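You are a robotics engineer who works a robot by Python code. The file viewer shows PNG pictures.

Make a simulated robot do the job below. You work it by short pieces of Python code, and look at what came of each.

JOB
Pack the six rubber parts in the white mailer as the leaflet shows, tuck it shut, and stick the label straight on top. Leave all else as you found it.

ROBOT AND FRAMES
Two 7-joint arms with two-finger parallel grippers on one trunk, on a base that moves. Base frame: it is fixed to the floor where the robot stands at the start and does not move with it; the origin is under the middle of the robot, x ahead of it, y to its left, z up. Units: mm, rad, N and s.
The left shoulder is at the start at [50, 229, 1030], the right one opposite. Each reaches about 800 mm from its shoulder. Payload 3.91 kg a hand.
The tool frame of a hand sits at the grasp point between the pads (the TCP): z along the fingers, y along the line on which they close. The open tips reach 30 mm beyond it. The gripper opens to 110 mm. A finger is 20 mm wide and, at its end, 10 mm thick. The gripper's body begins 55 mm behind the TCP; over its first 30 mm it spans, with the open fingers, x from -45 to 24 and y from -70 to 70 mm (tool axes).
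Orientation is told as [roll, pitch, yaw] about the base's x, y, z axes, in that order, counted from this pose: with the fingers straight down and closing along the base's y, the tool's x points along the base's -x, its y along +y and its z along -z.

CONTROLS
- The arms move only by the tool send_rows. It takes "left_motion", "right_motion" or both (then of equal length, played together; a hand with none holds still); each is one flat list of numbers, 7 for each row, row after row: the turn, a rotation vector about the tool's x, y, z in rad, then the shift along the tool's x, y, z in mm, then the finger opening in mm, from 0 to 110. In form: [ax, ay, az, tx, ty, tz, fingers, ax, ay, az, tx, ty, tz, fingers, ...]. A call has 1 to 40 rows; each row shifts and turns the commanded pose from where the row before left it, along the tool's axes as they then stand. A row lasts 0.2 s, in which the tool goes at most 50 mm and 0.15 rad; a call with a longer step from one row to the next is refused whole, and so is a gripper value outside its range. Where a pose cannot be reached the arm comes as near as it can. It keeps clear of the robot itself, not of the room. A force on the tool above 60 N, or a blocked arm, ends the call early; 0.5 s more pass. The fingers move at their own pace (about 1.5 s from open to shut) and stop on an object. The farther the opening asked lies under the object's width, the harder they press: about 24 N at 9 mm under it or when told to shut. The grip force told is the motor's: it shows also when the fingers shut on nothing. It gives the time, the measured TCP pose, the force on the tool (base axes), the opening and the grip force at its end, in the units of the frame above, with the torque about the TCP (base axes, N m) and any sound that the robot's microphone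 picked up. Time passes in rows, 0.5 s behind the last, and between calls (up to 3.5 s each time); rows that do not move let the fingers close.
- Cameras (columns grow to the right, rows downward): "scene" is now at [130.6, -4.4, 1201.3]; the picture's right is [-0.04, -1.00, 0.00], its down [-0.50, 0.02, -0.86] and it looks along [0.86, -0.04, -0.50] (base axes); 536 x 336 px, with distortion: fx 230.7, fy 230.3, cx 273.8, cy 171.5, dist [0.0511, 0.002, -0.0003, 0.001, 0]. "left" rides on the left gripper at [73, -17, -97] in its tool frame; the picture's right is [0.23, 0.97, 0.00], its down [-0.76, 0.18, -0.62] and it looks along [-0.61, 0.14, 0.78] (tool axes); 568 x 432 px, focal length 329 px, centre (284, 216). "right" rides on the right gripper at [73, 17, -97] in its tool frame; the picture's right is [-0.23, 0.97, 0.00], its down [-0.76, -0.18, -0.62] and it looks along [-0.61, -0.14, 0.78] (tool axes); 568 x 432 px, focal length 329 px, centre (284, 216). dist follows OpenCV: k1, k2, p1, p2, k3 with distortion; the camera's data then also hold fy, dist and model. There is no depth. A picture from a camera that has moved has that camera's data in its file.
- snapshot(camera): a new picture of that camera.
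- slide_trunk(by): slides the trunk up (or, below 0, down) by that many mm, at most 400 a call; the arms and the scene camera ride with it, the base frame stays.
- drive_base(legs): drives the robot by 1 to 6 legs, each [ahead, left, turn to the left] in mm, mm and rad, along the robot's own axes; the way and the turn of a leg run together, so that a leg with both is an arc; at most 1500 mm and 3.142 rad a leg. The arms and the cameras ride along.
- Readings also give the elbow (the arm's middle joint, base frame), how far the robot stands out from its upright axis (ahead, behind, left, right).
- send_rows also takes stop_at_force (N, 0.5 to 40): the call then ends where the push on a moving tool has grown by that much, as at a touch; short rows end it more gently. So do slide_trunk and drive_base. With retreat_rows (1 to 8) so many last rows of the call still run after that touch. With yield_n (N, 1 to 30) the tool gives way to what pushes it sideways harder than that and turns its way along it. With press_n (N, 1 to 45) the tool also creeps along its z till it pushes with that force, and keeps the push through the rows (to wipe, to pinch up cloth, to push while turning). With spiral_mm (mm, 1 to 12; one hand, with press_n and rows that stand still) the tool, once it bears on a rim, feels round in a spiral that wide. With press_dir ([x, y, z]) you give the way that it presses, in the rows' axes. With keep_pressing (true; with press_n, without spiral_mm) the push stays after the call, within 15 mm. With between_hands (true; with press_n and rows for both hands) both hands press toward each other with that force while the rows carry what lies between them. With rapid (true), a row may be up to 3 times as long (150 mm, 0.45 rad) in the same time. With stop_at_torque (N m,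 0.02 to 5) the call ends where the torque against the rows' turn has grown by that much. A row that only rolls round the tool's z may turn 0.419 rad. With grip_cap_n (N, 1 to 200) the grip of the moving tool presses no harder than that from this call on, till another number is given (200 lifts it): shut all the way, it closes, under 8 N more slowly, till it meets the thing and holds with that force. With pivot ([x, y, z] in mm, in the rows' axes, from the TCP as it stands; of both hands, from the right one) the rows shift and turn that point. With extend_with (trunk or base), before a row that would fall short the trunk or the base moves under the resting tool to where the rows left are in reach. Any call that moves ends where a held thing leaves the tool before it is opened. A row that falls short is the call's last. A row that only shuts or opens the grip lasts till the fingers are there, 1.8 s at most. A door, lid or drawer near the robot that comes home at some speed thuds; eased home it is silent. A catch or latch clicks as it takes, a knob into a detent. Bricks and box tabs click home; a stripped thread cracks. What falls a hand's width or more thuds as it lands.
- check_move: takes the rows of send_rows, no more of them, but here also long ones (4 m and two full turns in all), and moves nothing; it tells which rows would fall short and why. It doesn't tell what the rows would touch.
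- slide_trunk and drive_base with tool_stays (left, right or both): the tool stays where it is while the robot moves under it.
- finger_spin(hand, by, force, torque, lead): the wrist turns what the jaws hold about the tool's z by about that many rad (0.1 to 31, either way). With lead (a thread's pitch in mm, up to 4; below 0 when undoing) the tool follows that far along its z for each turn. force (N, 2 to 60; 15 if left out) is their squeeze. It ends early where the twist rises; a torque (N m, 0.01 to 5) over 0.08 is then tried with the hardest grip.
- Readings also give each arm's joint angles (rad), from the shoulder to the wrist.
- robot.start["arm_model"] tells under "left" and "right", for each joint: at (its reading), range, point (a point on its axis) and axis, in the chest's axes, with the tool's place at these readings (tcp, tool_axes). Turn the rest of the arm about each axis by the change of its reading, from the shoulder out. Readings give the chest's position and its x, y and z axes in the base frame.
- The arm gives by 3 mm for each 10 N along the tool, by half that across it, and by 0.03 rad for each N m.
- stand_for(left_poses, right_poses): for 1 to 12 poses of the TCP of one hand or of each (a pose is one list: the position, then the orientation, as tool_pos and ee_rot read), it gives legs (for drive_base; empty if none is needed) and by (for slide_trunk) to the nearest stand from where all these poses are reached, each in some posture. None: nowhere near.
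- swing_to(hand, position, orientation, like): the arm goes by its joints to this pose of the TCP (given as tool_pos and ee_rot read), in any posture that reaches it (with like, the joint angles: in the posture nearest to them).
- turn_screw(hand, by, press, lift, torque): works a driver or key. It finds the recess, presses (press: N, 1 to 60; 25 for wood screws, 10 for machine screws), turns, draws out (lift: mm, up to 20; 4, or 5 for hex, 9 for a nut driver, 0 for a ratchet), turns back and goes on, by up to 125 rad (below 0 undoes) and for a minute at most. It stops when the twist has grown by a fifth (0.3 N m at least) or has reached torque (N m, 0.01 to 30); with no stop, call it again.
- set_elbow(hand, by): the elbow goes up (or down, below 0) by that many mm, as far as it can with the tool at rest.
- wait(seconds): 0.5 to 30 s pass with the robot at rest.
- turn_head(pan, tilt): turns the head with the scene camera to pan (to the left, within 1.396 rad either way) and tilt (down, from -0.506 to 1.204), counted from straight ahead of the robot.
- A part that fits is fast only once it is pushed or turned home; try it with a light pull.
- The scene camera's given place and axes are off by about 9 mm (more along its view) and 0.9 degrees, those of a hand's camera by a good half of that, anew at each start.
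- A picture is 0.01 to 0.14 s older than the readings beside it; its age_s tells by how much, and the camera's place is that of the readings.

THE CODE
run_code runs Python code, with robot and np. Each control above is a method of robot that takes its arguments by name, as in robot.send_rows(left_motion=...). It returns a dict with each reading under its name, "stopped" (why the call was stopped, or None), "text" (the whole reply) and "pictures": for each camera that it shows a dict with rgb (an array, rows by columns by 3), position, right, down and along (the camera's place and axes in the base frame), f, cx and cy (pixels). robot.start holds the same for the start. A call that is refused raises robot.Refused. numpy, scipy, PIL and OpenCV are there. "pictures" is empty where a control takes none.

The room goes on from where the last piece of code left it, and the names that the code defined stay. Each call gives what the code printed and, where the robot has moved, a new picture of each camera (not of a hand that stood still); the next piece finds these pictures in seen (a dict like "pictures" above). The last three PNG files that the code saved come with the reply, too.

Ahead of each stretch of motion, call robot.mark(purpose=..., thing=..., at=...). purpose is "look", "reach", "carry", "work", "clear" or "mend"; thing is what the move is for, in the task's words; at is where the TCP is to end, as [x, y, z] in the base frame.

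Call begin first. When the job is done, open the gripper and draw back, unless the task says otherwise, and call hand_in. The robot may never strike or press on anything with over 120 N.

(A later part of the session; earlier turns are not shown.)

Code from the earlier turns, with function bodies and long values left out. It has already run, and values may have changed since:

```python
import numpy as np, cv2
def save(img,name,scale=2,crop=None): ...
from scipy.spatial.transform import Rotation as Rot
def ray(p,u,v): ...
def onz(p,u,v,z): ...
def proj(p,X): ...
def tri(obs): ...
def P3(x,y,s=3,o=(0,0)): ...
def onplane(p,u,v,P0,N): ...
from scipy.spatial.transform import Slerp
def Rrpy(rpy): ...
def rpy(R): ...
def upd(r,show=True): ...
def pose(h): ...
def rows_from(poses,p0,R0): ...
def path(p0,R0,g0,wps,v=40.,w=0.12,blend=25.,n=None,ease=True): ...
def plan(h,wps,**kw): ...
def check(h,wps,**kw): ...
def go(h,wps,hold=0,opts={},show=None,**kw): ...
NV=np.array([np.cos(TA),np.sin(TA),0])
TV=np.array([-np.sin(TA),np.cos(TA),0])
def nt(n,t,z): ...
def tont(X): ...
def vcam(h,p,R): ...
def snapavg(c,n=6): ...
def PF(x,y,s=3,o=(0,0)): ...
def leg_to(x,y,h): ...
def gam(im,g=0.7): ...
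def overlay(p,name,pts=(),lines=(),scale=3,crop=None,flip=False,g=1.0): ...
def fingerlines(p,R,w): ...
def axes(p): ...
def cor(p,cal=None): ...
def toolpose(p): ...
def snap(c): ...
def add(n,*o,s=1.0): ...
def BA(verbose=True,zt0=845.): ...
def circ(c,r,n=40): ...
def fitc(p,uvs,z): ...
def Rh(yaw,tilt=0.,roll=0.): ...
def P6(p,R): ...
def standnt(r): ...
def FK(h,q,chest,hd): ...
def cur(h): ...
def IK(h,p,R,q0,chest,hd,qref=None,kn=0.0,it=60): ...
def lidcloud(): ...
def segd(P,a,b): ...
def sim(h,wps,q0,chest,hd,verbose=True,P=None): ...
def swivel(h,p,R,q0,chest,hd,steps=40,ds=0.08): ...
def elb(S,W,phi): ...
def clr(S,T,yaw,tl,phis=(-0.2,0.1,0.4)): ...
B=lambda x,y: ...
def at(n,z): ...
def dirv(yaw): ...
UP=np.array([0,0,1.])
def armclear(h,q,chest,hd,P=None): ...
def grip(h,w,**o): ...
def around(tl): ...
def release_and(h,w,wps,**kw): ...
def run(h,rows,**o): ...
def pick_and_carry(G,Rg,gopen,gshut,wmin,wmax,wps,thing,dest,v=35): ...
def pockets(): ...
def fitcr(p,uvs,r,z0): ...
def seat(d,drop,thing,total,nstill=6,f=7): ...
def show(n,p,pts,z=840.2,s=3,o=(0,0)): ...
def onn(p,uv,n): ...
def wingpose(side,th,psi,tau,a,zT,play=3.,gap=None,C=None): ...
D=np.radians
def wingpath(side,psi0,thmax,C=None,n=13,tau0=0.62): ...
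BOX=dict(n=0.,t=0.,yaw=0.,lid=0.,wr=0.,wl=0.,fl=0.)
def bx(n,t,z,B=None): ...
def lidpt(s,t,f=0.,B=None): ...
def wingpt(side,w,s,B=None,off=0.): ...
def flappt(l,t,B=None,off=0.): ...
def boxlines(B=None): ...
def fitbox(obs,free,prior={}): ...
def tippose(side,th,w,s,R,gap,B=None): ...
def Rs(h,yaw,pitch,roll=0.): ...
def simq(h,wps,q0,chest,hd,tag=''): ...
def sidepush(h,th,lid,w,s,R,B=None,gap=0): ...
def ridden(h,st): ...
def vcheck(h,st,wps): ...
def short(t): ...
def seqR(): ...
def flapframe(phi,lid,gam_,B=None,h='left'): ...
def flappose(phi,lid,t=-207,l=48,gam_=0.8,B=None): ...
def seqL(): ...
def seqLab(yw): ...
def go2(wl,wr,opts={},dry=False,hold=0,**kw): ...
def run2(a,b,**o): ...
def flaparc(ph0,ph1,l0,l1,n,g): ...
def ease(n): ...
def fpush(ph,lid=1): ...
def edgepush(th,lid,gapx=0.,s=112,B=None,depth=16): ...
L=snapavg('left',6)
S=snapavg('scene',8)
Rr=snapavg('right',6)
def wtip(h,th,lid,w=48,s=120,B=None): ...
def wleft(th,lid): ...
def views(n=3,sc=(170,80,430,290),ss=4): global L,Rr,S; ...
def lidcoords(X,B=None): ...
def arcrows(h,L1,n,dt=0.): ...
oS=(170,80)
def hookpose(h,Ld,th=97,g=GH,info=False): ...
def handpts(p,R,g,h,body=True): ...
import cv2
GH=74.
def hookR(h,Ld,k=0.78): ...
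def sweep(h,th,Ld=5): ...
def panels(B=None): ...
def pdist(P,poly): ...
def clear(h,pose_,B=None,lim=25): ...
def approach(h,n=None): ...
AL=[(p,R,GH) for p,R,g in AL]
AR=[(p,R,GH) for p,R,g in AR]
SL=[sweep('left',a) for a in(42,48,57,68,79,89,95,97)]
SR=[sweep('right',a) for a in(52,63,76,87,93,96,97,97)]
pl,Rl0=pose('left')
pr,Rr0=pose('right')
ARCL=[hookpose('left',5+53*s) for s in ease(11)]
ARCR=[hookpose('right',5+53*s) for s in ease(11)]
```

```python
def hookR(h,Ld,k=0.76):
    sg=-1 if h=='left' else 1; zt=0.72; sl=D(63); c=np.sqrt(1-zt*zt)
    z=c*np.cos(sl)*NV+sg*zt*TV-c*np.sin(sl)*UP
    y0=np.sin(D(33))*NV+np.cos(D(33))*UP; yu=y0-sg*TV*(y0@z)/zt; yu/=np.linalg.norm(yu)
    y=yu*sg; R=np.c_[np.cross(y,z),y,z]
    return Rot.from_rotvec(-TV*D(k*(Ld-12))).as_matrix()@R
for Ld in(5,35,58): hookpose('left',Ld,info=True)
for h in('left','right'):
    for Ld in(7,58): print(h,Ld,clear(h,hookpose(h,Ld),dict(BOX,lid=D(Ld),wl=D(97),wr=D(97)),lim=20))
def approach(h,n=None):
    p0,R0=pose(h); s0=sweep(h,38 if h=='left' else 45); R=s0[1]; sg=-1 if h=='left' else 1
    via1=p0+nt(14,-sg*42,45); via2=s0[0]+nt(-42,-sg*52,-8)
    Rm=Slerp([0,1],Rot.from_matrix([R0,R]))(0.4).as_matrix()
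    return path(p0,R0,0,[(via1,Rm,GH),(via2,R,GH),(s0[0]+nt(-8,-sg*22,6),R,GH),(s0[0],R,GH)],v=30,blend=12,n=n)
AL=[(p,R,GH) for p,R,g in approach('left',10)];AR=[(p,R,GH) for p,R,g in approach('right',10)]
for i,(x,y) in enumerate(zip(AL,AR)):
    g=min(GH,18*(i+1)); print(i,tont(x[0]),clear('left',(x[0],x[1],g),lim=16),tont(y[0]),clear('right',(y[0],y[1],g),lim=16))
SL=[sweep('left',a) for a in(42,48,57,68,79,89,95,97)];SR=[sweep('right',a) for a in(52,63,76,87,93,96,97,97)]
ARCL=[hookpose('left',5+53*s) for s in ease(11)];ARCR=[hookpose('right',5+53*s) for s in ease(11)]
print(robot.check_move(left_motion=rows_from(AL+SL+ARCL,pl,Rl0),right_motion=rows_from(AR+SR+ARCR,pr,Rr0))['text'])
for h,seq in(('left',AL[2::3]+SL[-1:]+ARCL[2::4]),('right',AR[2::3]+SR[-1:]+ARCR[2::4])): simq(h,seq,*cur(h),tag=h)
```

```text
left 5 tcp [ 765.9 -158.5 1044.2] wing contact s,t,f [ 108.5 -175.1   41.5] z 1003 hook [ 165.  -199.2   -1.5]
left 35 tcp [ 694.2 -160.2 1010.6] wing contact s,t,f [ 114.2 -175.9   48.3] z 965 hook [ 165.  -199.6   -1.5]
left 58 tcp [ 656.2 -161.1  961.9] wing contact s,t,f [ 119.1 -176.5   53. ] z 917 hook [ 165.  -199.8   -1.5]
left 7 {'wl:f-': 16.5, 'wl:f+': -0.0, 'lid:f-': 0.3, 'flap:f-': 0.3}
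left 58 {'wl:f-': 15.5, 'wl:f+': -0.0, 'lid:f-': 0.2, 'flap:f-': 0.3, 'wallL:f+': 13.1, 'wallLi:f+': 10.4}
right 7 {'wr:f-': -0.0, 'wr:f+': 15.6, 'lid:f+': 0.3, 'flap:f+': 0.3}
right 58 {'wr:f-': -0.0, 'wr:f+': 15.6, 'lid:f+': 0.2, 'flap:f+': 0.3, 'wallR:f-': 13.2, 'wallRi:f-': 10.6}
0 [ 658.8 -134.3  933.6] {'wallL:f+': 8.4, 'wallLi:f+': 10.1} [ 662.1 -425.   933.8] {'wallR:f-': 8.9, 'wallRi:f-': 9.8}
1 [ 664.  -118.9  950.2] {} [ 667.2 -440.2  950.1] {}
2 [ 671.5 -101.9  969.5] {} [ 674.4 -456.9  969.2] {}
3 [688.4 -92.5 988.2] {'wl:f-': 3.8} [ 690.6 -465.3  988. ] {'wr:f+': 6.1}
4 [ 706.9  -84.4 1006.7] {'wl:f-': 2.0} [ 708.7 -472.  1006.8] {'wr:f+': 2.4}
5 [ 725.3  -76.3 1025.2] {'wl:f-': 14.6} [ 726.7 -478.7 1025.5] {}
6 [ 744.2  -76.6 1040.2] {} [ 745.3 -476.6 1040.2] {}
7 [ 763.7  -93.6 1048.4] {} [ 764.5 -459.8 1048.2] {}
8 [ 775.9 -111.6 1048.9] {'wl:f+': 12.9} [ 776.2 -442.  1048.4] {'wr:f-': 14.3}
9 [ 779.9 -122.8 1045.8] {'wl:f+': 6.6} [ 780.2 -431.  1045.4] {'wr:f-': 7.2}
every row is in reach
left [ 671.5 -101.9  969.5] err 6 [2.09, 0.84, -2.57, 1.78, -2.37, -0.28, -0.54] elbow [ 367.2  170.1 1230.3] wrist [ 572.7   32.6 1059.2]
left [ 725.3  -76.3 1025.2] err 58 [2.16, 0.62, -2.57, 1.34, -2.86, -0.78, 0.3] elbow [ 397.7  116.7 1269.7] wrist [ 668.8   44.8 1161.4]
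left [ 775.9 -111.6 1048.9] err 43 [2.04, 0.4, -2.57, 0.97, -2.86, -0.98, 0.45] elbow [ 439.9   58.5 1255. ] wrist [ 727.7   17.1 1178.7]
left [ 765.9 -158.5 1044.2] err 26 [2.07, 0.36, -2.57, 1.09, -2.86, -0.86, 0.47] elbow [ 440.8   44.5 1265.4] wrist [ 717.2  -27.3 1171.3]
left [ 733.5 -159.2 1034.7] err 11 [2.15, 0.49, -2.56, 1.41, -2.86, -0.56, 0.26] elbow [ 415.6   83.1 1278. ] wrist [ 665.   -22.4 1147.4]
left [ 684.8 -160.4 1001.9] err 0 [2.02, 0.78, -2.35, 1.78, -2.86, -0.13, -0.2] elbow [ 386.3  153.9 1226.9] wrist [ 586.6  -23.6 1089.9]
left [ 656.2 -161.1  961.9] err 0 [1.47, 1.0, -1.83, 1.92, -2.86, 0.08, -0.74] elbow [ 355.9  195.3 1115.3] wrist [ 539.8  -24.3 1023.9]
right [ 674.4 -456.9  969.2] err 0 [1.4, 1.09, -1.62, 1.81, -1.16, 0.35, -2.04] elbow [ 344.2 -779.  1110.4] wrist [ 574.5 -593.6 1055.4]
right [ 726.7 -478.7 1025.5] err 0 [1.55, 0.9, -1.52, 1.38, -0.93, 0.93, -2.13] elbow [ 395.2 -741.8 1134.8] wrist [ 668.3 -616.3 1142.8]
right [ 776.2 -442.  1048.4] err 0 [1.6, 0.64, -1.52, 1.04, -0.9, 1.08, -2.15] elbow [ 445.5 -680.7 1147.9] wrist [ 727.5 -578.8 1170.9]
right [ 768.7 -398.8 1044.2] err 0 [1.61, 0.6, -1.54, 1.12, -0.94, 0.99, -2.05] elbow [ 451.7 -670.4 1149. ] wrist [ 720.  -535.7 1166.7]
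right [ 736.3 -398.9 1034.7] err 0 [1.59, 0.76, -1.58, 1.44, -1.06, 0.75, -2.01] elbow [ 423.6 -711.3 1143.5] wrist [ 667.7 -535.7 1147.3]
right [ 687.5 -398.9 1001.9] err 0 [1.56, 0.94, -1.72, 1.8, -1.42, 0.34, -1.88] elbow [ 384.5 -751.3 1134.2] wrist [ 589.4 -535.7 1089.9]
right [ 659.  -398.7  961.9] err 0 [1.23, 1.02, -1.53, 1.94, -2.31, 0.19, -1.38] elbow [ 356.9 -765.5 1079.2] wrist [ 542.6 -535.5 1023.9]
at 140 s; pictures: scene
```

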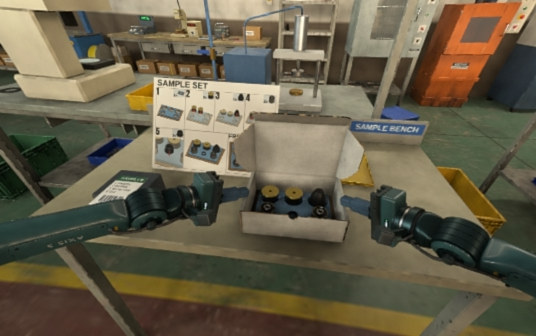

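```python
def approach(h,n=None):
    p0,R0=pose(h); s0=sweep(h,36 if h=='left' else 43); R=s0[1]; sg=-1 if h=='left' else 1
    via1=p0+nt(14,-sg*55,45); via2=s0[0]+nt(-50,-sg*66,-22); via3=s0[0]+nt(-14,-sg*42,2)
    return path(p0,R0,0,[(via1,Rs(h,sg*0.8,0.6),GH),(via2,R,GH),(via3,R,GH),(s0[0],R,GH)],v=30,blend=12,n=n)
AL=[(p,R,GH) for p,R,g in approach('left',10)];AR=[(p,R,GH) for p,R,g in approach('right',10)]
def mid(x,y): return ((x[0]+y[0])/2,x[1],x[2])
for i,(x,y) in enumerate(zip(AL,AR)):
    g=min(GH,18*(i+1)); print(i,tont(x[0]),clear('left',(x[0],x[1],g),lim=16),tont(y[0]),clear('right',(y[0],y[1],g),lim=16))
print(robot.check_move(left_motion=rows_from(AL+SL+ARCL,pl,Rl0),right_motion=rows_from(AR+SR+ARCR,pr,Rr0))['text'])
for h,seq in(('left',AL[:5]+AL[5::2]+SL[-1:]+ARCL[2::2]),('right',AR[2::3]+SR[-1:]+ARCR[2::4])): simq(h,seq,*cur(h),tag=h)
```

```text
0 [ 658.7 -132.4  933.1] {'wallL:f+': 7.7, 'wallLi:f+': 11.0} [ 662.  -426.9  933.4] {'wallR:f-': 8.0, 'wallRi:f-': 10.5}
1 [ 663.5 -113.3  948.7] {} [ 666.8 -445.8  948.9] {}
2 [670.  -91.4 967.1] {} [ 673.  -467.5  967. ] {}
3 [687.  -78.8 984.8] {'wl:f-': 13.3} [ 689.  -478.9  984.6] {}
4 [ 706.8  -68.5 1002.4] {'wl:f-': 8.6} [ 707.8 -487.4 1002. ] {'wr:f+': 13.4}
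5 [ 726.6  -58.9 1019.9] {} [ 726.7 -495.3 1019.3] {}
6 [ 748.2  -67.4 1035.4] {} [ 748.1 -486.6 1034.8] {}
7 [ 767.9  -85.  1047. ] {} [ 768.  -469.  1046.5] {}
8 [ 776.7 -108.9 1046.6] {'wl:f+': 15.3} [ 776.9 -445.  1046.2] {}
9 [ 781.  -121.9 1046. ] {'wl:f+': 7.9} [ 781.2 -431.9 1045.5] {'wr:f-': 8.5}
every row is in reach
left [ 658.7 -132.4  933.1] err 0 [1.09, 1.05, -1.44, 1.9, -2.15, 0.18, -1.3] elbow [ 326.9  203.5 1061.6] wrist [534.8  -4.5 999.4]
left [ 663.5 -113.3  948.7] err 0 [1.39, 1.08, -1.69, 1.89, -1.84, 0.23, -1.47] elbow [ 333.1  209.2 1106.4] wrist [ 545.     8.9 1033.2]
left [670.  -91.4 967.1] err 0 [1.56, 1.09, -1.77, 1.86, -1.53, 0.38, -1.69] elbow [ 333.   211.  1132.2] wrist [ 559.9   23.4 1071.1]
left [687.  -78.8 984.8] err 0 [1.57, 1.05, -1.69, 1.71, -1.19, 0.57, -1.97] elbow [ 343.7  204.5 1135.7] wrist [ 593.6   41.5 1098.5]
left [ 706.8  -68.5 1002.4] err 0 [1.56, 0.98, -1.61, 1.51, -0.99, 0.79, -2.13] elbow [ 362.8  191.3 1136.2] wrist [ 632.9   59.9 1121.4]
left [ 726.6  -58.9 1019.9] err 0 [1.58, 0.87, -1.57, 1.27, -0.86, 1.02, -2.23] elbow [ 387.2  170.9 1139.9] wrist [ 672.6   76.3 1142. ]
left [ 767.9  -85.  1047. ] err 0 [1.62, 0.67, -1.55, 1.0, -0.83, 1.13, -2.25] elbow [ 428.   124.4 1151.2] wrist [ 719.2   51.8 1169.5]
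left [ 781.  -121.9 1046. ] err 0 [1.62, 0.58, -1.56, 0.94, -0.84, 1.1, -2.22] elbow [ 444.2   99.3 1152. ] wrist [ 732.3   14.9 1168.5]
left [ 765.9 -158.5 1044.2] err 0 [1.63, 0.58, -1.59, 1.09, -0.87, 1.0, -2.11] elbow [ 443.   101.1 1154.6] wrist [ 717.2  -21.7 1166.7]
left [ 733.5 -159.2 1034.7] err 0 [1.62, 0.75, -1.62, 1.41, -0.99, 0.76, -2.08] elbow [ 413.8  142.7 1149.3] wrist [ 665.   -22.4 1147.4]
left [ 707.6 -159.9 1020.7] err 0 [1.6, 0.85, -1.66, 1.62, -1.12, 0.55, -2.06] elbow [ 391.3  167.  1143.3] wrist [ 623.3  -23.1 1122.1]
left [ 684.8 -160.4 1001.9] err 0 [1.59, 0.93, -1.74, 1.78, -1.29, 0.34, -2.01] elbow [ 373.5  182.9 1138. ] wrist [ 586.6  -23.6 1089.9]
left [ 665.9 -160.9  978.8] err 0 [1.58, 0.97, -1.87, 1.88, -1.77, 0.12, -1.68] elbow [ 363.1  191.1 1134.5] wrist [ 556.   -24.1 1051.6]
left [ 656.2 -161.1  961.9] err 0 [1.3, 1.01, -1.61, 1.92, -2.19, 0.14, -1.48] elbow [ 347.3  197.4 1088.3] wrist [ 539.8  -24.3 1023.9]
right [ 673.  -467.5  967. ] err 0 [1.41, 1.11, -1.59, 1.88, -1.68, 0.44, -1.58] elbow [ 341.  -781.2 1112.9] wrist [ 562.6 -582.5 1070.5]
right [ 726.7 -495.3 1019.3] err 0 [1.5, 0.9, -1.45, 1.34, -0.97, 1.01, -2.14] elbow [ 393.9 -742.7 1126.7] wrist [ 672.5 -630.5 1141.3]
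right [ 776.9 -445.  1046.2] err 0 [1.57, 0.64, -1.45, 1.03, -0.96, 1.1, -2.14] elbow [ 445.7 -680.7 1139.7] wrist [ 728.1 -581.8 1168.7]
right [ 768.7 -398.8 1044.2] err 0 [1.57, 0.6, -1.48, 1.12, -0.99, 1.02, -2.03] elbow [ 452.1 -670.  1141.2] wrist [ 720.  -535.7 1166.7]
right [ 736.3 -398.9 1034.7] err 0 [1.55, 0.76, -1.51, 1.44, -1.11, 0.78, -1.99] elbow [ 423.8 -711.1 1134.1] wrist [ 667.7 -535.7 1147.3]
right [ 687.5 -398.9 1001.9] err 0 [1.49, 0.95, -1.63, 1.8, -1.47, 0.38, -1.87] elbow [ 383.  -752.  1122.1] wrist [ 589.4 -535.7 1089.9]
right [ 659.  -398.7  961.9] err 0 [1.21, 1.02, -1.5, 1.94, -2.27, 0.2, -1.42] elbow [ 355.6 -765.4 1075.3] wrist [ 542.6 -535.5 1023.9]
at 140 s; pictures: scene
```

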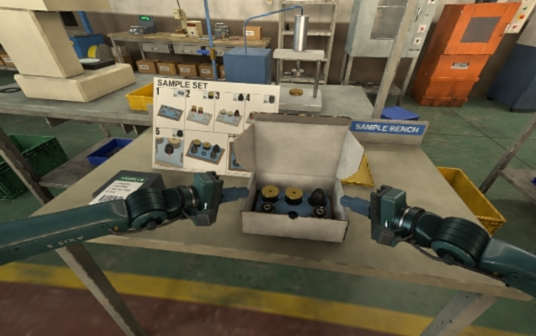

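```python
AL[0]=(AL[0][0],AL[0][1],0);AR[0]=(AR[0][0],AR[0][1],0)
SL=[sweep('left',a) for a in(42,49,58,69,80,89,95,97)];SR=[sweep('right',a) for a in(51,62,74,85,92,95,96,96)]
a=rows_from(AL+SL,pl,Rl0);b=rows_from(AR+SR,pr,Rr0)
robot.mark(purpose='mend',thing='side wings and lid of the mailer',at=[float(x) for x in SR[-1][0]])
r=run2(a,b)
BOX.update(wl=D(97),wr=D(97),lid=D(7))
views()
```

```text
time_s: 143.7
left_tool_pos: [768.8, 143.9, 1045.4]
left_ee_rot: [-0.823, 0.292, 0.991]
left_contact_force: [-0.9, 2.6, -1.5]
left_wrist_torque: [0.17, 0.04, -0.07]
left_gripper_width: 74.3
left_gripper_force: 0.9
left_joint angles: [1.564, 0.578, -1.452, 1.08, -0.997, 1.058, -2.068]
right_tool_pos: [864.6, -75.8, 1043.8]
right_ee_rot: [0.826, 0.294, -0.216]
right_contact_force: [1.8, -2.5, 0.0]
right_wrist_torque: [-0.06, -0.08, 0.06]
right_gripper_width: 74.1
right_gripper_force: 0.0
right_joint angles: [1.536, 0.593, -1.403, 1.115, -1.061, 1.045, -2.012]
left joints allow a turn about the tool's z of: [0.873, -5.585]
right joints allow a turn about the tool's z of: [5.585, -1.047]
robot x, y, heading: [229.0, -216.6, 0.405]
chest position: [228.8, -215.9, 1138.9]
L [ 765.8 -159.2 1045.4] R [ 770.9 -398.8 1043.8]
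at 144 s; pictures: scene, right, left, l.png, s.png, r.png
```

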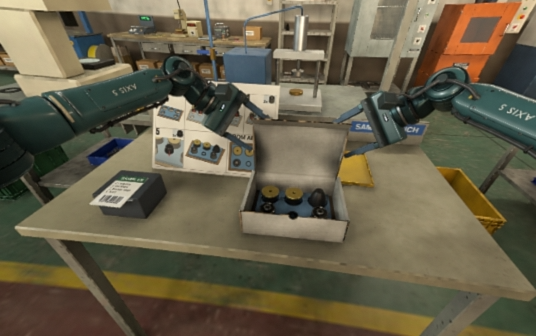

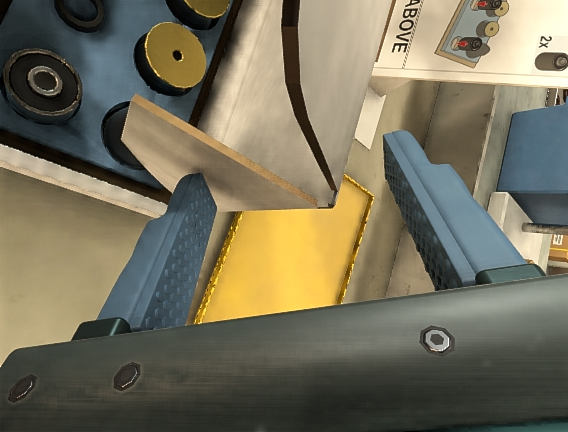

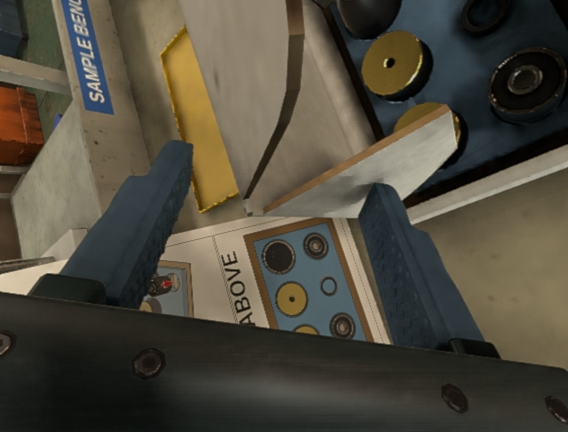

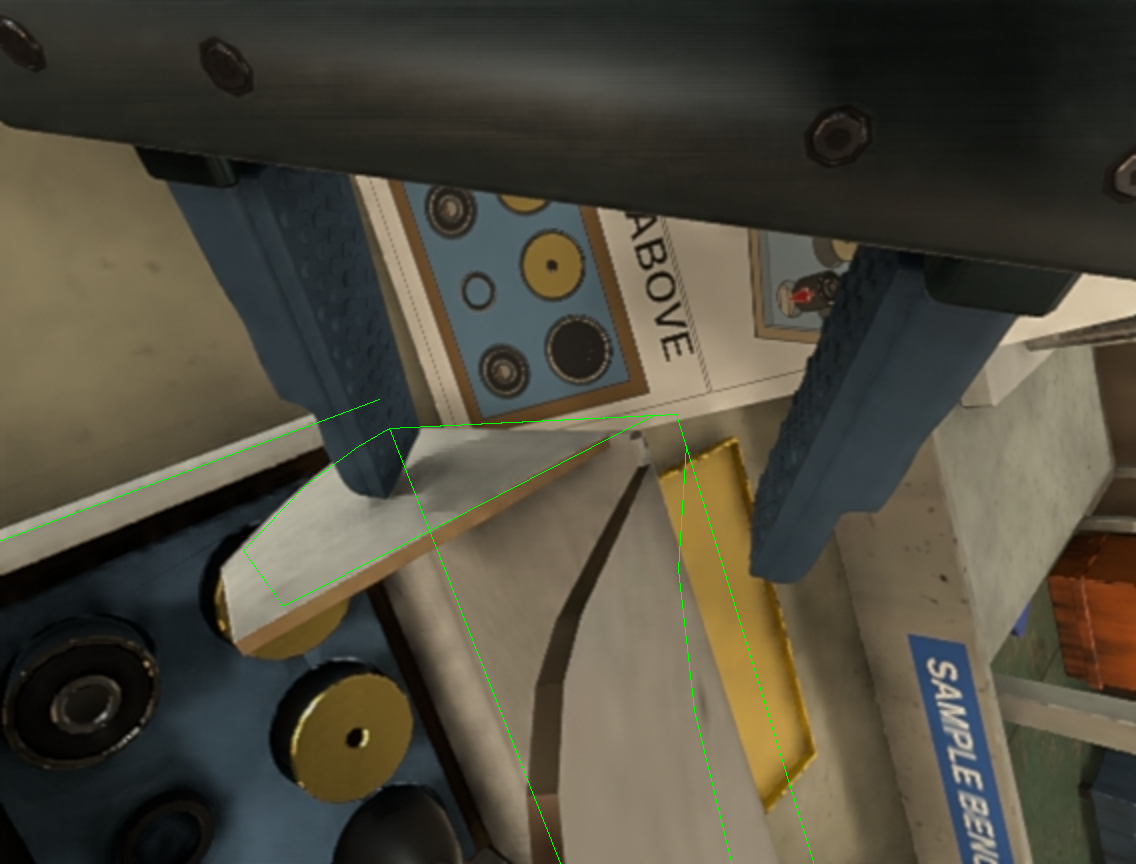

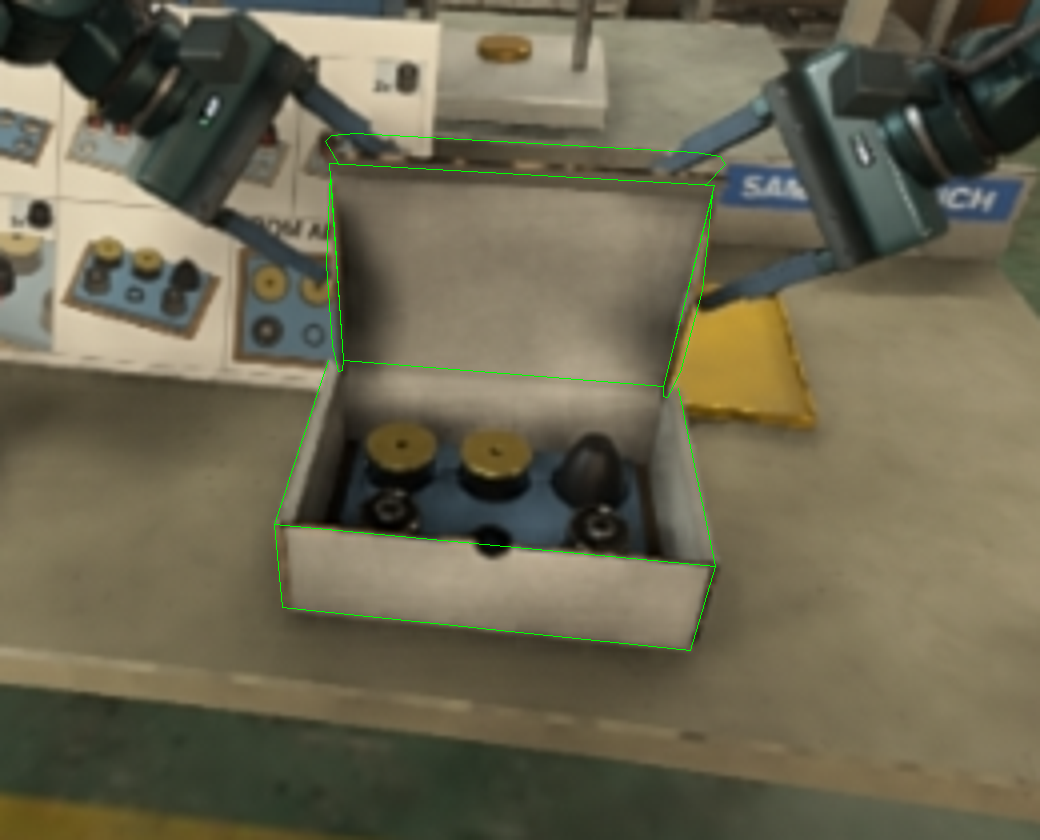

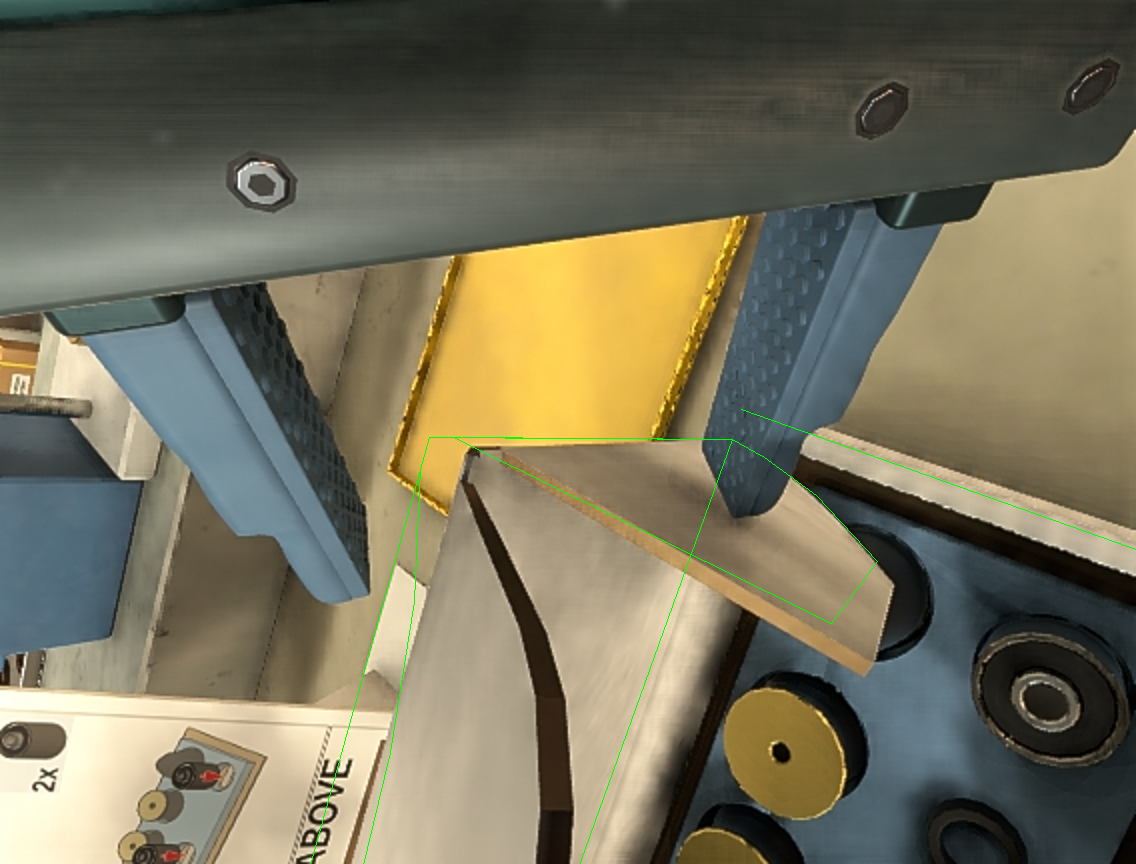

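```python
obs=[(L,PF(239,649,2),lambda B:wingpt(-1,64,134,B),2),(L,PF(222,567,2),lambda B:wingpt(-1,64,71,B,-1.5),2),
(L,PF(640,432,2),lambda B:lidpt(164,-171.5,0,B),2),
(L,PF(0,541,2),lambda B:np.array([bx(793,-160,897,B),bx(624,-160,897,B)]),2),
(L,PF(0,575,2),lambda B:np.array([bx(793,-169.5,897,B),bx(624,-169.5,897,B)]),2),
(L,PF(545,850,2),lambda B:np.array([flappt(66,-377,B),flappt(66,-197,B)]),3),
(Rr,PF(872,668,2),lambda B:wingpt(1,64,134,B),2),(Rr,PF(893,586,2),lambda B:wingpt(1,64,71,B,-1.5),2),
(Rr,PF(472,450,2),lambda B:lidpt(164,-402.5,0,B),2),
(Rr,PF(1135,549,2),lambda B:np.array([bx(793,-414,897,B),bx(624,-414,897,B)]),2),
(Rr,PF(1135,583,2),lambda B:np.array([bx(793,-405,897,B),bx(624,-405,897,B)]),2),
(Rr,PF(555,850,2),lambda B:np.array([flappt(66,-377,B),flappt(66,-197,B)]),3),
(S,P3(274,523,4,oS),lambda B:bx(624,-160,897,B),1),(S,P3(714,568,4,oS),lambda B:bx(624,-414,897,B),1)]
fitbox(obs,['n','t','yaw','lid','wr','wl','fl'],prior={'n':(5.8,1.0)})
for h in('left','right'):
    sg=-1 if h=='left' else 1
    p,R=pose(h); print(h,'wing contact',np.round(lidcoords(p+R@np.array([9.4,-sg*GH/2,26.8])),1),'hook',np.round(lidcoords(p+R@np.array([9.4,sg*GH/2,14.8])),1),clear(h,(p,R,GH),lim=25))
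overlay(cor(L),'l.png',lines=boxlines(),scale=2,flip=True)
overlay(cor(Rr),'r.png',lines=boxlines(),scale=2,flip=True)
```

```text
{'n': 4.1, 't': 7.5, 'yaw': np.float64(0.9), 'lid': np.float64(9.7), 'wr': np.float64(101.7), 'wl': np.float64(100.0), 'fl': np.float64(45.2)} [-0.9  0.8 -1.   0.5  1.2 -1.4  0.2  1.  -0.1  0.8 -0.3  0.1  1.4 -0.1 -1.7  0.2 -0.2  0.1 -0.   0.8  0.5  0.2 -1.7]
left wing contact [ 112.5 -175.1   30.8] hook [ 165.  -199.8  -16.7] {'wl:f+': 0.3, 'lid:f-': 15.1, 'lid:f+': 16.6, 'flap:f-': 15.1}
right wing contact [ 110.7 -398.7   29.4] hook [ 163.1 -375.6  -19. ] {'wr:f-': 0.7, 'lid:f-': 15.7, 'lid:f+': 16.8, 'flap:f+': 16.8}
at 144 s; pictures: l.png, r.png
```

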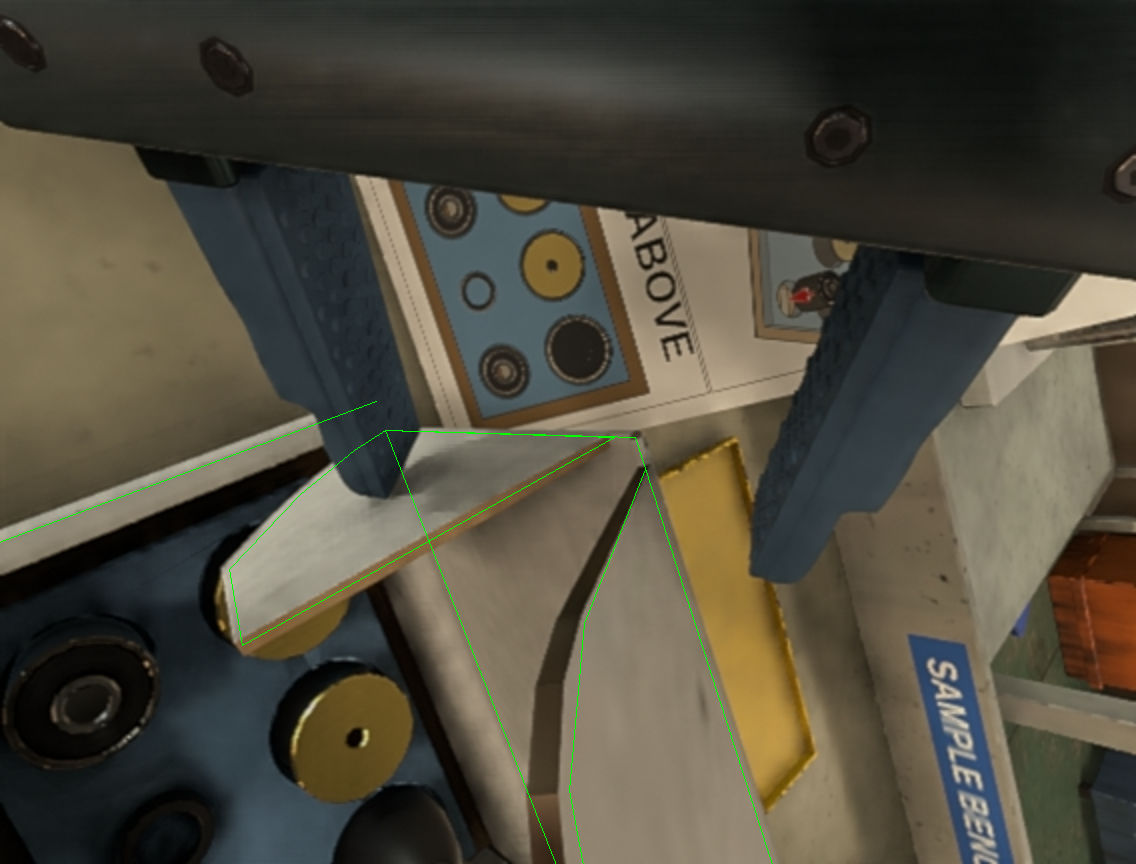

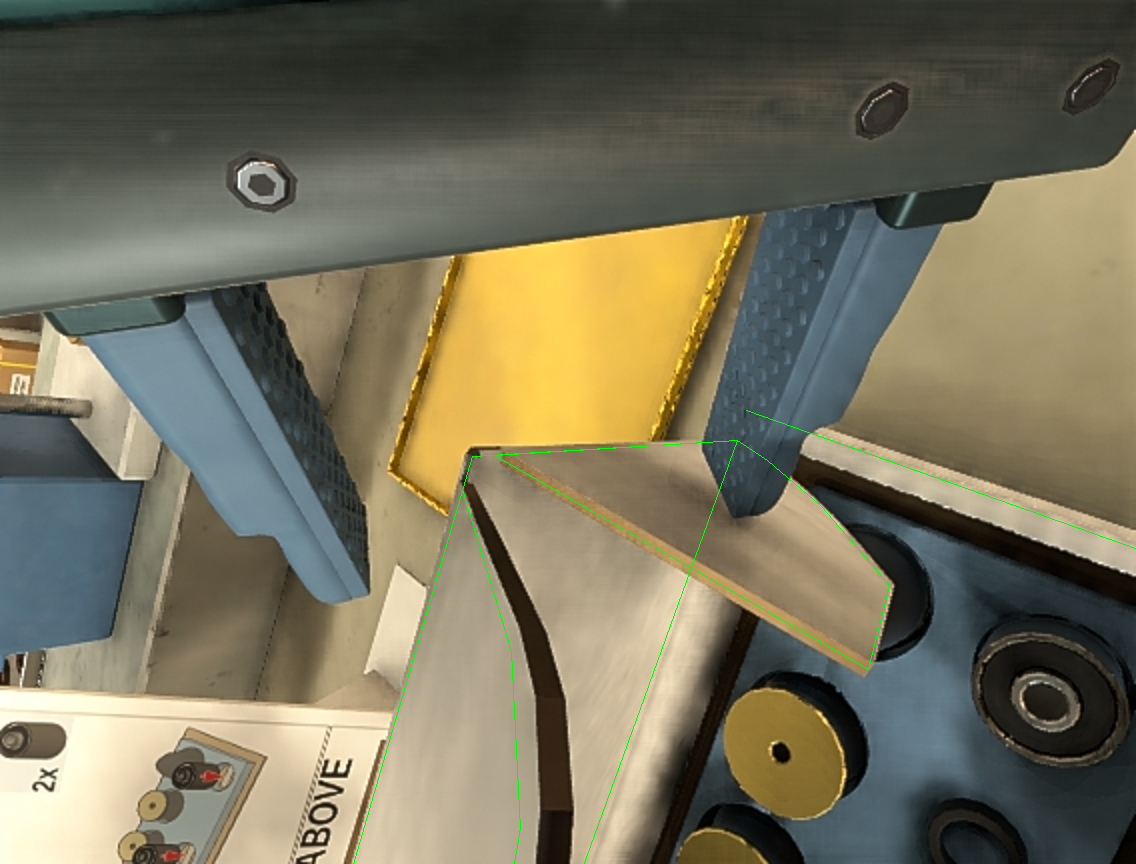

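```python
BOX.update(n=5.0,t=7.3)
pl,Rl0=pose('left');pr,Rr0=pose('right')
ARCL=[hookpose('left',6+52*s) for s in ease(11)];ARCR=[hookpose('right',6+52*s,th=96.5) for s in ease(11)]
a=rows_from(ARCL,pl,Rl0);b=rows_from(ARCR,pr,Rr0)
c=robot.check_move(left_motion=a,right_motion=b);print(c['text'])
if 'every row' in c['text']:
    robot.mark(purpose='work',thing='lid of the mailer',at=[float(x) for x in ARCR[-1][0]])
    r=run2(a,b,stop_at_force=14)
    BOX.update(lid=D(58),wl=D(97),wr=D(97),fl=D(48))
    views()
```

```text
every row is in reach
time_s: 150.1
left_tool_pos: [668.7, 98.2, 961.4]
left_ee_rot: [-1.235, -0.288, 1.002]
left_contact_force: [0.4, 1.5, 0.4]
left_wrist_torque: [0.04, 0.02, 0.03]
left_gripper_width: 74.4
left_gripper_force: 0.1
left_joint angles: [1.194, 1.011, -1.491, 1.927, -2.154, 0.178, -1.553]
right_tool_pos: [761.2, -120.1, 962.7]
right_ee_rot: [1.228, -0.287, -0.217]
right_contact_force: [1.2, -2.7, 1.5]
right_wrist_torque: [-0.01, 0.0, -0.02]
right_gripper_width: 74.4
right_gripper_force: 0.5
right_joint angles: [1.129, 1.014, -1.415, 1.946, -2.231, 0.222, -1.492]
left joints allow a turn about the tool's z of: [2.269, -5.585]
right joints allow a turn about the tool's z of: [5.585, -2.269]
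robot x, y, heading: [229.0, -216.6, 0.405]
chest position: [228.8, -216.0, 1138.5]
L [ 655.8 -163.4  961.4] R [ 658.4 -400.5  962.7]
at 150 s; pictures: scene, right, left, l.png, s.png, r.png
```

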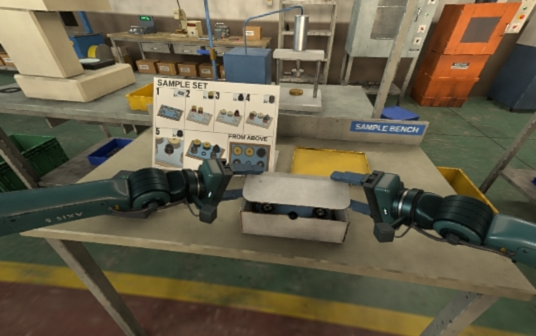

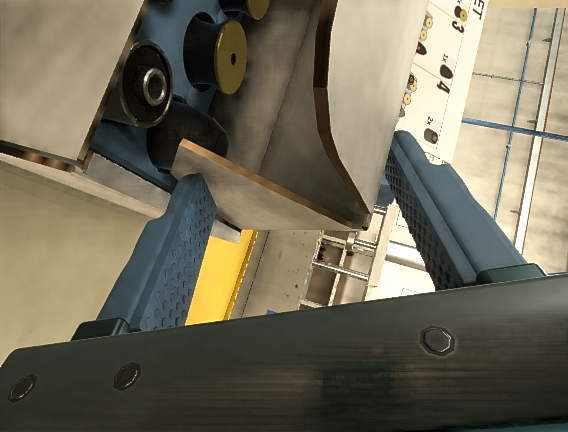

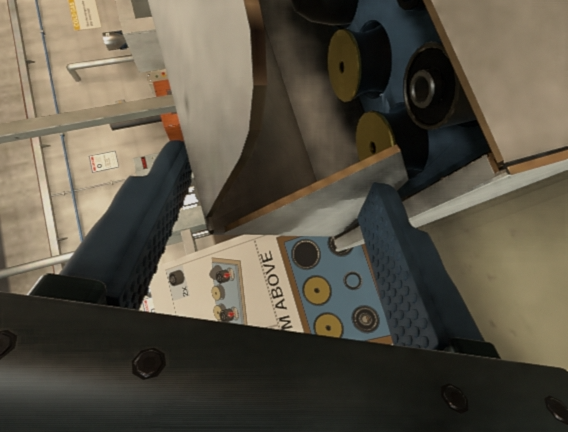

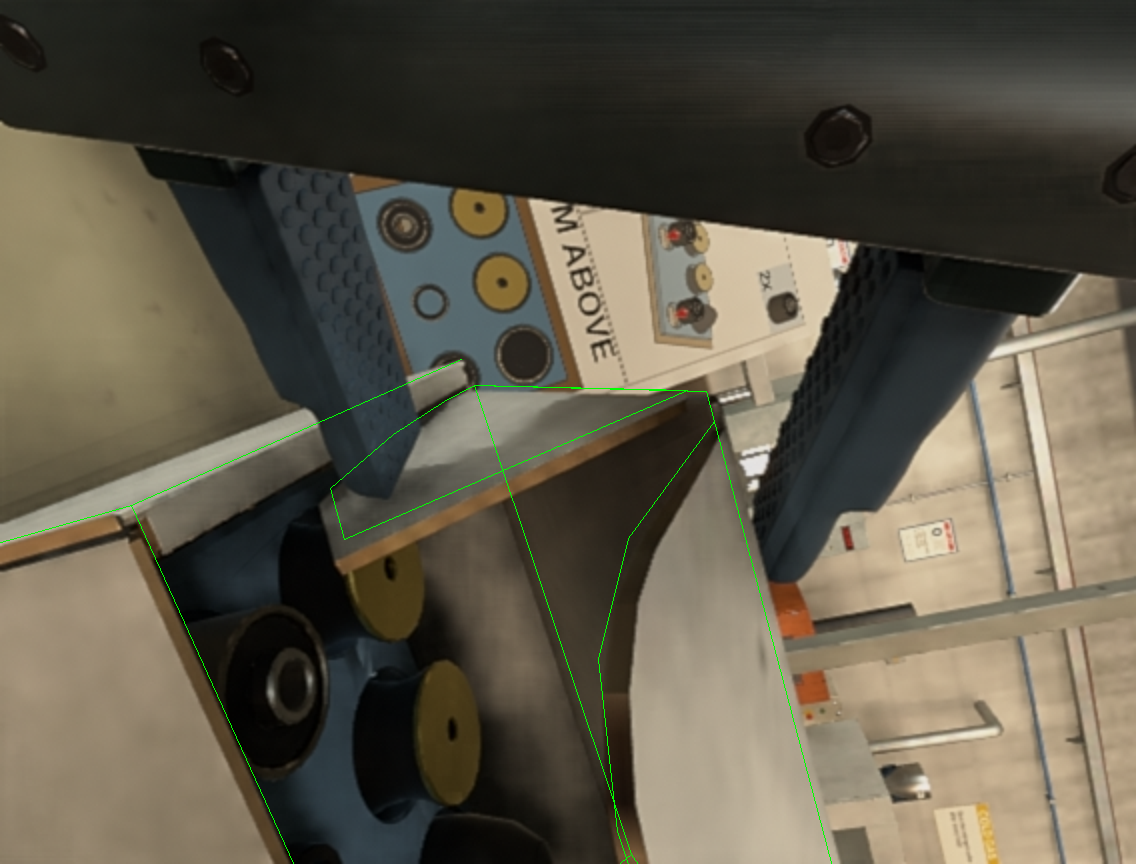

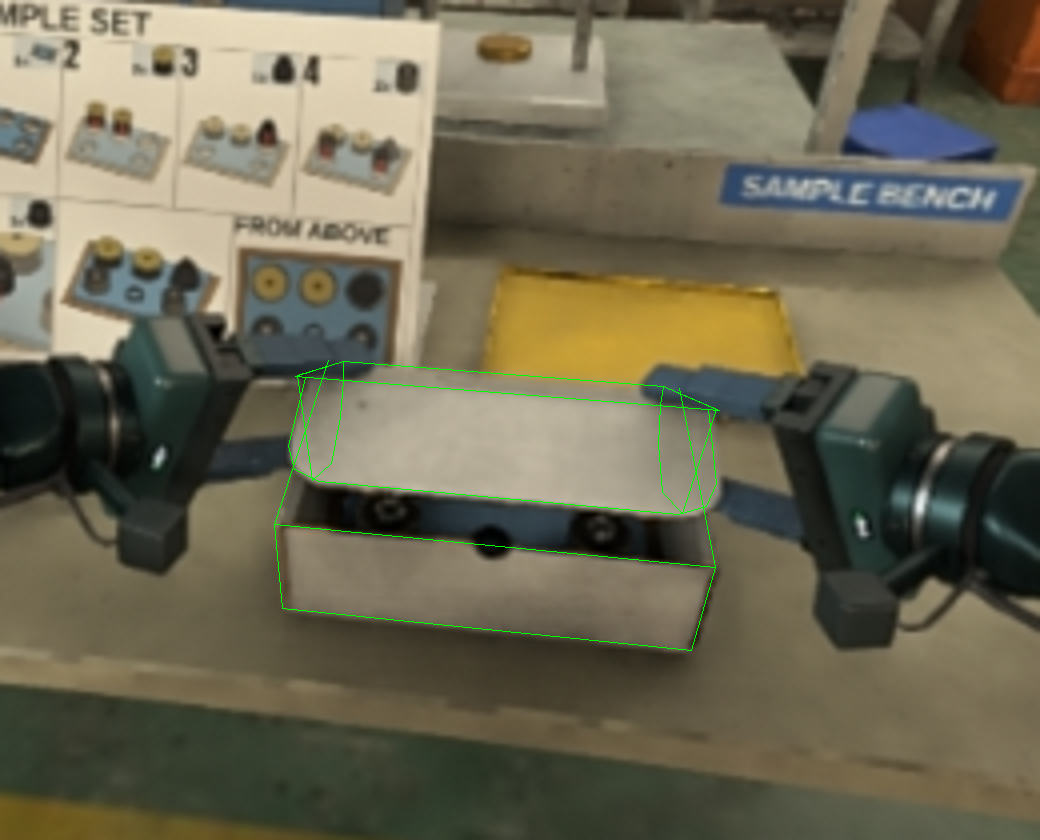

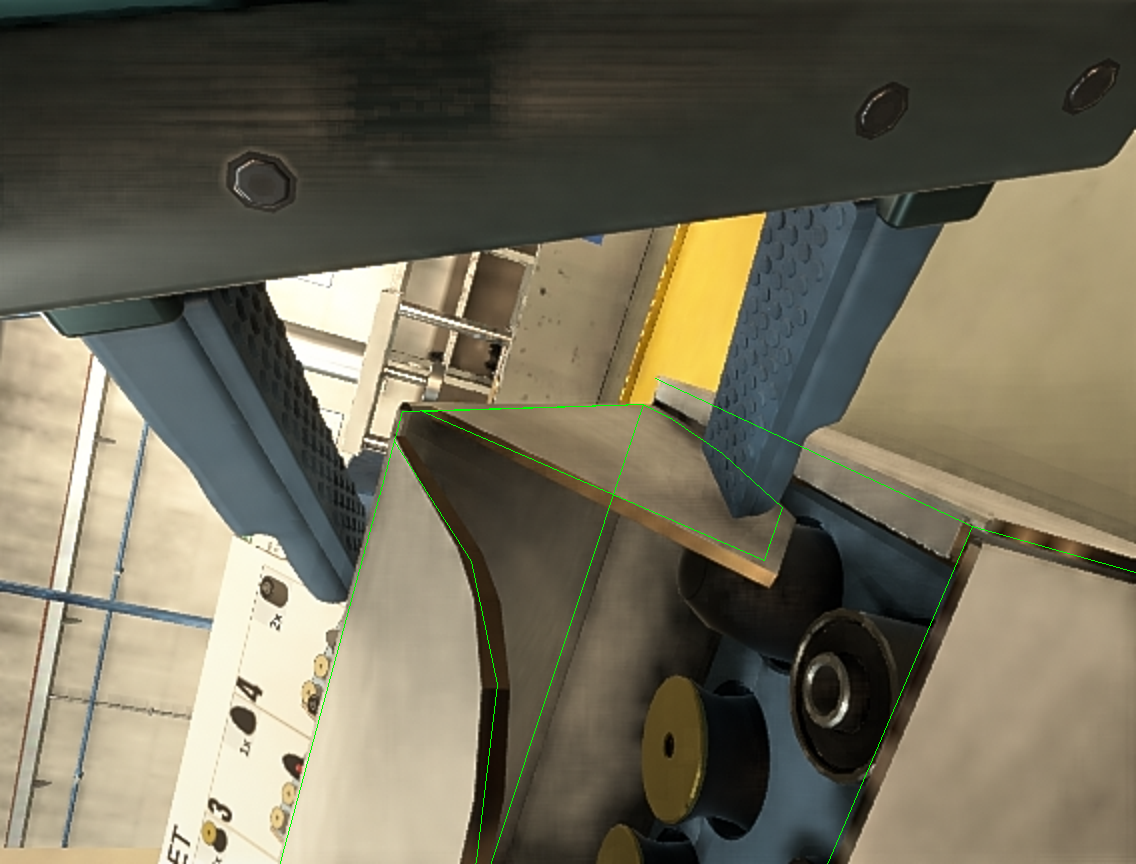

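```python
obs=[(L,PF(340,566,2),lambda B:wingpt(-1,64,134,B),2),
(L,PF(712,397,2),lambda B:lidpt(164,-171.5,0,B),3),
(L,PF(128,514,2),lambda B:bx(624,-160,897,B),2),(L,PF(462,361,2),lambda B:bx(793,-160,897,B),2),
(L,PF(283,860,2),lambda B:np.array([bx(626,-160,897,B),bx(626,-414,897,B)]),2),
(L,PF(838,860,2),lambda B:np.array([lidpt(164,-171,-1.5,B),lidpt(164,-402,-1.5,B)]),3),
(Rr,PF(774,580,2),lambda B:wingpt(1,64,134,B),2),
(Rr,PF(404,405,2),lambda B:lidpt(164,-402.5,0,B),3),
(Rr,PF(980,522,2),lambda B:bx(624,-414,897,B),2),(Rr,PF(660,377,2),lambda B:bx(793,-414,897,B),2),
(Rr,PF(832,860,2),lambda B:np.array([bx(626,-160,897,B),bx(626,-414,897,B)]),2),
(Rr,PF(277,860,2),lambda B:np.array([lidpt(164,-171,-1.5,B),lidpt(164,-402,-1.5,B)]),3),
(S,P3(400,490,4,oS),lambda B:np.array([flappt(66,-377,B),flappt(66,-197,B)]),0.7),
(S,P3(620,511,4,oS),lambda B:np.array([flappt(66,-377,B),flappt(66,-197,B)]),0.7),
(S,P3(274,523,4,oS),lambda B:bx(624,-160,897,B),1),(S,P3(714,568,4,oS),lambda B:bx(624,-414,897,B),1)]
fitbox(obs,['n','t','yaw','lid','wr','wl','fl'])
RT=Rs('right',0.35,0.85);GT=53.
def tuckpose(ph,Ld,R=None,g=GT,lB=44,t=-295,lift=0.,B=None):
    R=RT if R is None else R
    B=dict(B or BOX,fl=D(ph),lid=D(Ld)); nin=flappt(lB,t,B,1)-flappt(lB,t,B,0)
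    ci=R@np.array([-9.4,-g/2,26.8]); C=[R@np.array([x,-y,26.8]) for x in(-9.4,9.4) for y in(g/2,g/2+10)]
    lead=max((c-ci)@nin for c in C)
    return flappt(lB,t,B,-1.5-lead-lift)-ci,R,g
for ph,Ld in((48,58),(80,58),(110,58),(111,66),(110,71)):
    x=tuckpose(ph,Ld); print(ph,Ld,tont(x[0]),clear('right',x,dict(BOX,fl=D(ph),lid=D(Ld)),lim=12),'flap tip',tont(flappt(66,-287,dict(BOX,fl=D(ph),lid=D(Ld)))),'wall',tont(bx(627.5,-287,897)))
pr,Rr0=pose('right')
hov=tuckpose(46,58,lift=10)
Rm=Slerp([0,1],Rot.from_matrix([Rr0,RT]))
wps=[(pr-24*Rr0[:,2]+2*UP,Rr0,GH),(pr+nt(-32,-24,52),Rm(0.35).as_matrix(),GT),(hov[0]+nt(2,-75,6),Rm(0.75).as_matrix(),GT),(hov[0]+nt(0,-15,3),RT,GT),hov]
TR=path(pr,Rr0,GH,wps,v=32,blend=12)
TR=[(p,R,GH if i<2 else GT) for i,(p,R,g) in enumerate(TR)]
for x in TR: print(tont(x[0]),clear('right',x,lim=14))
PUSH=[tuckpose(a,58) for a in(50,60,72,84,95,104,109,111)]
print(robot.check_move(right_motion=rows_from(TR+PUSH,pr,Rr0))['text'])
q=simq('right',TR[1::2]+PUSH[3::4]+[tuckpose(110,71)],*cur('right'))
```

```text
{'n': 2.8, 't': 6.4, 'yaw': np.float64(0.9), 'lid': np.float64(58.4), 'wr': np.float64(99.9), 'wl': np.float64(99.5), 'fl': np.float64(44.7)} [-0.9  0.5  1.4 -0.7  1.4 -0.6  0.3 -0.3  1.8 -0.8  1.5  0.9 -0.7 -1.  -1.3 -0.9  0.6  0.   0.4 -0.3  0.2 -0.2  0.3  1.1  1.1  0.5]
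48 58 [ 610.4 -280.7 1017.1] {'flap:f-': 0.0} flap tip [ 591.8 -282.6  967.7] wall [ 630.4 -282.   897. ]
80 58 [ 623.7 -280.5  991.8] {'lid:f+': 1.9, 'flap:f-': 0.0, 'flap:f+': 1.9} flap tip [ 611.1 -282.3  936.9] wall [ 630.4 -282.   897. ]
110 58 [ 643.7 -280.1  980.8] {'lid:f+': 3.0, 'flap:f-': 0.0, 'flap:f+': 9.6} flap tip [ 641.6 -281.8  921.3] wall [ 630.4 -282.   897. ]
111 66 [ 639.7 -280.2  959.5] {'lid:f+': 1.6, 'flap:f-': 0.0} flap tip [ 641.1 -281.8  899.8] wall [ 630.4 -282.   897. ]
110 71 [ 637.6 -280.2  946. ] {'lid:f+': -0.0, 'flap:f-': 0.0, 'front:f-': 3.3} flap tip [ 640.4 -281.8  886.4] wall [ 630.4 -282.   897. ]
[ 650.6 -409.6  967.8] {'wr:f-': 11.1, 'lid:f+': 4.1, 'flap:f+': 4.1}
[ 640.9 -418.8  979. ] {}
[ 634.9 -421.1  993.8] {}
[ 628.9 -423.5 1008.5] {}
[ 623.4 -412.3 1018.2] {'flap:f-': 9.4}
[ 618.3 -391.4 1024.3] {'flap:f-': 1.1}
[ 613.2 -370.4 1030.4] {'flap:f-': 7.8}
[ 609.4 -346.9 1034.1] {'flap:f-': 13.0}
[ 608.4 -318.1 1032.7] {'flap:f-': 12.9}
[ 607.7 -293.6 1030.8] {'flap:f-': 12.1}
[ 607.7 -280.7 1028.6] {'flap:f-': 10.0}
every row is in reach
 [ 640.9 -418.8  979. ] err 0 [1.14, 1.11, -1.38, 2.04, -2.21, 0.28, -1.45] elbow [ 330.5 -781.2 1076.6] wrist [ 521.1 -550.9 1044.6]
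 [ 628.9 -423.5 1008.5] err 0 [1.14, 1.11, -1.23, 2.17, -2.28, 0.62, -1.17] elbow [ 330.8 -781.6 1079. ] wrist [ 500.1 -533.6 1094.4]
 [ 618.3 -391.4 1024.3] err 0 [1.2, 0.94, -1.19, 2.22, -2.34, 1.01, -0.89] elbow [ 374.4 -751.1 1074.5] wrist [ 487.  -478.  1130.8]
 [ 609.4 -346.9 1034.1] err 0 [1.3, 0.69, -1.19, 2.18, -2.33, 1.36, -0.65] elbow [ 429.4 -694.3 1078.2] wrist [ 482.5 -410.  1160.5]
 [ 607.7 -293.6 1030.8] err 0 [1.36, 0.43, -1.23, 2.03, -2.31, 1.57, -0.47] elbow [ 468.6 -623.8 1083.5] wrist [ 489.4 -337.5 1172.8]
 [ 626.  -280.4  989.8] err 0 [1.3, 0.4, -1.3, 1.94, -2.4, 1.49, -0.48] elbow [ 468.  -613.5 1064. ] wrist [ 508.2 -323.5 1132.5]
 [ 644.4 -280.1  980.6] err 0 [1.29, 0.39, -1.3, 1.87, -2.41, 1.44, -0.51] elbow [ 467.9 -611.4 1061.1] wrist [ 526.6 -323.2 1123.4]
 [ 637.6 -280.2  946. ] err 0 [1.23, 0.4, -1.35, 1.89, -2.49, 1.39, -0.48] elbow [ 461.3 -614.7 1043.4] wrist [ 519.7 -323.3 1088.7]
at 150 s; pictures: scene
```

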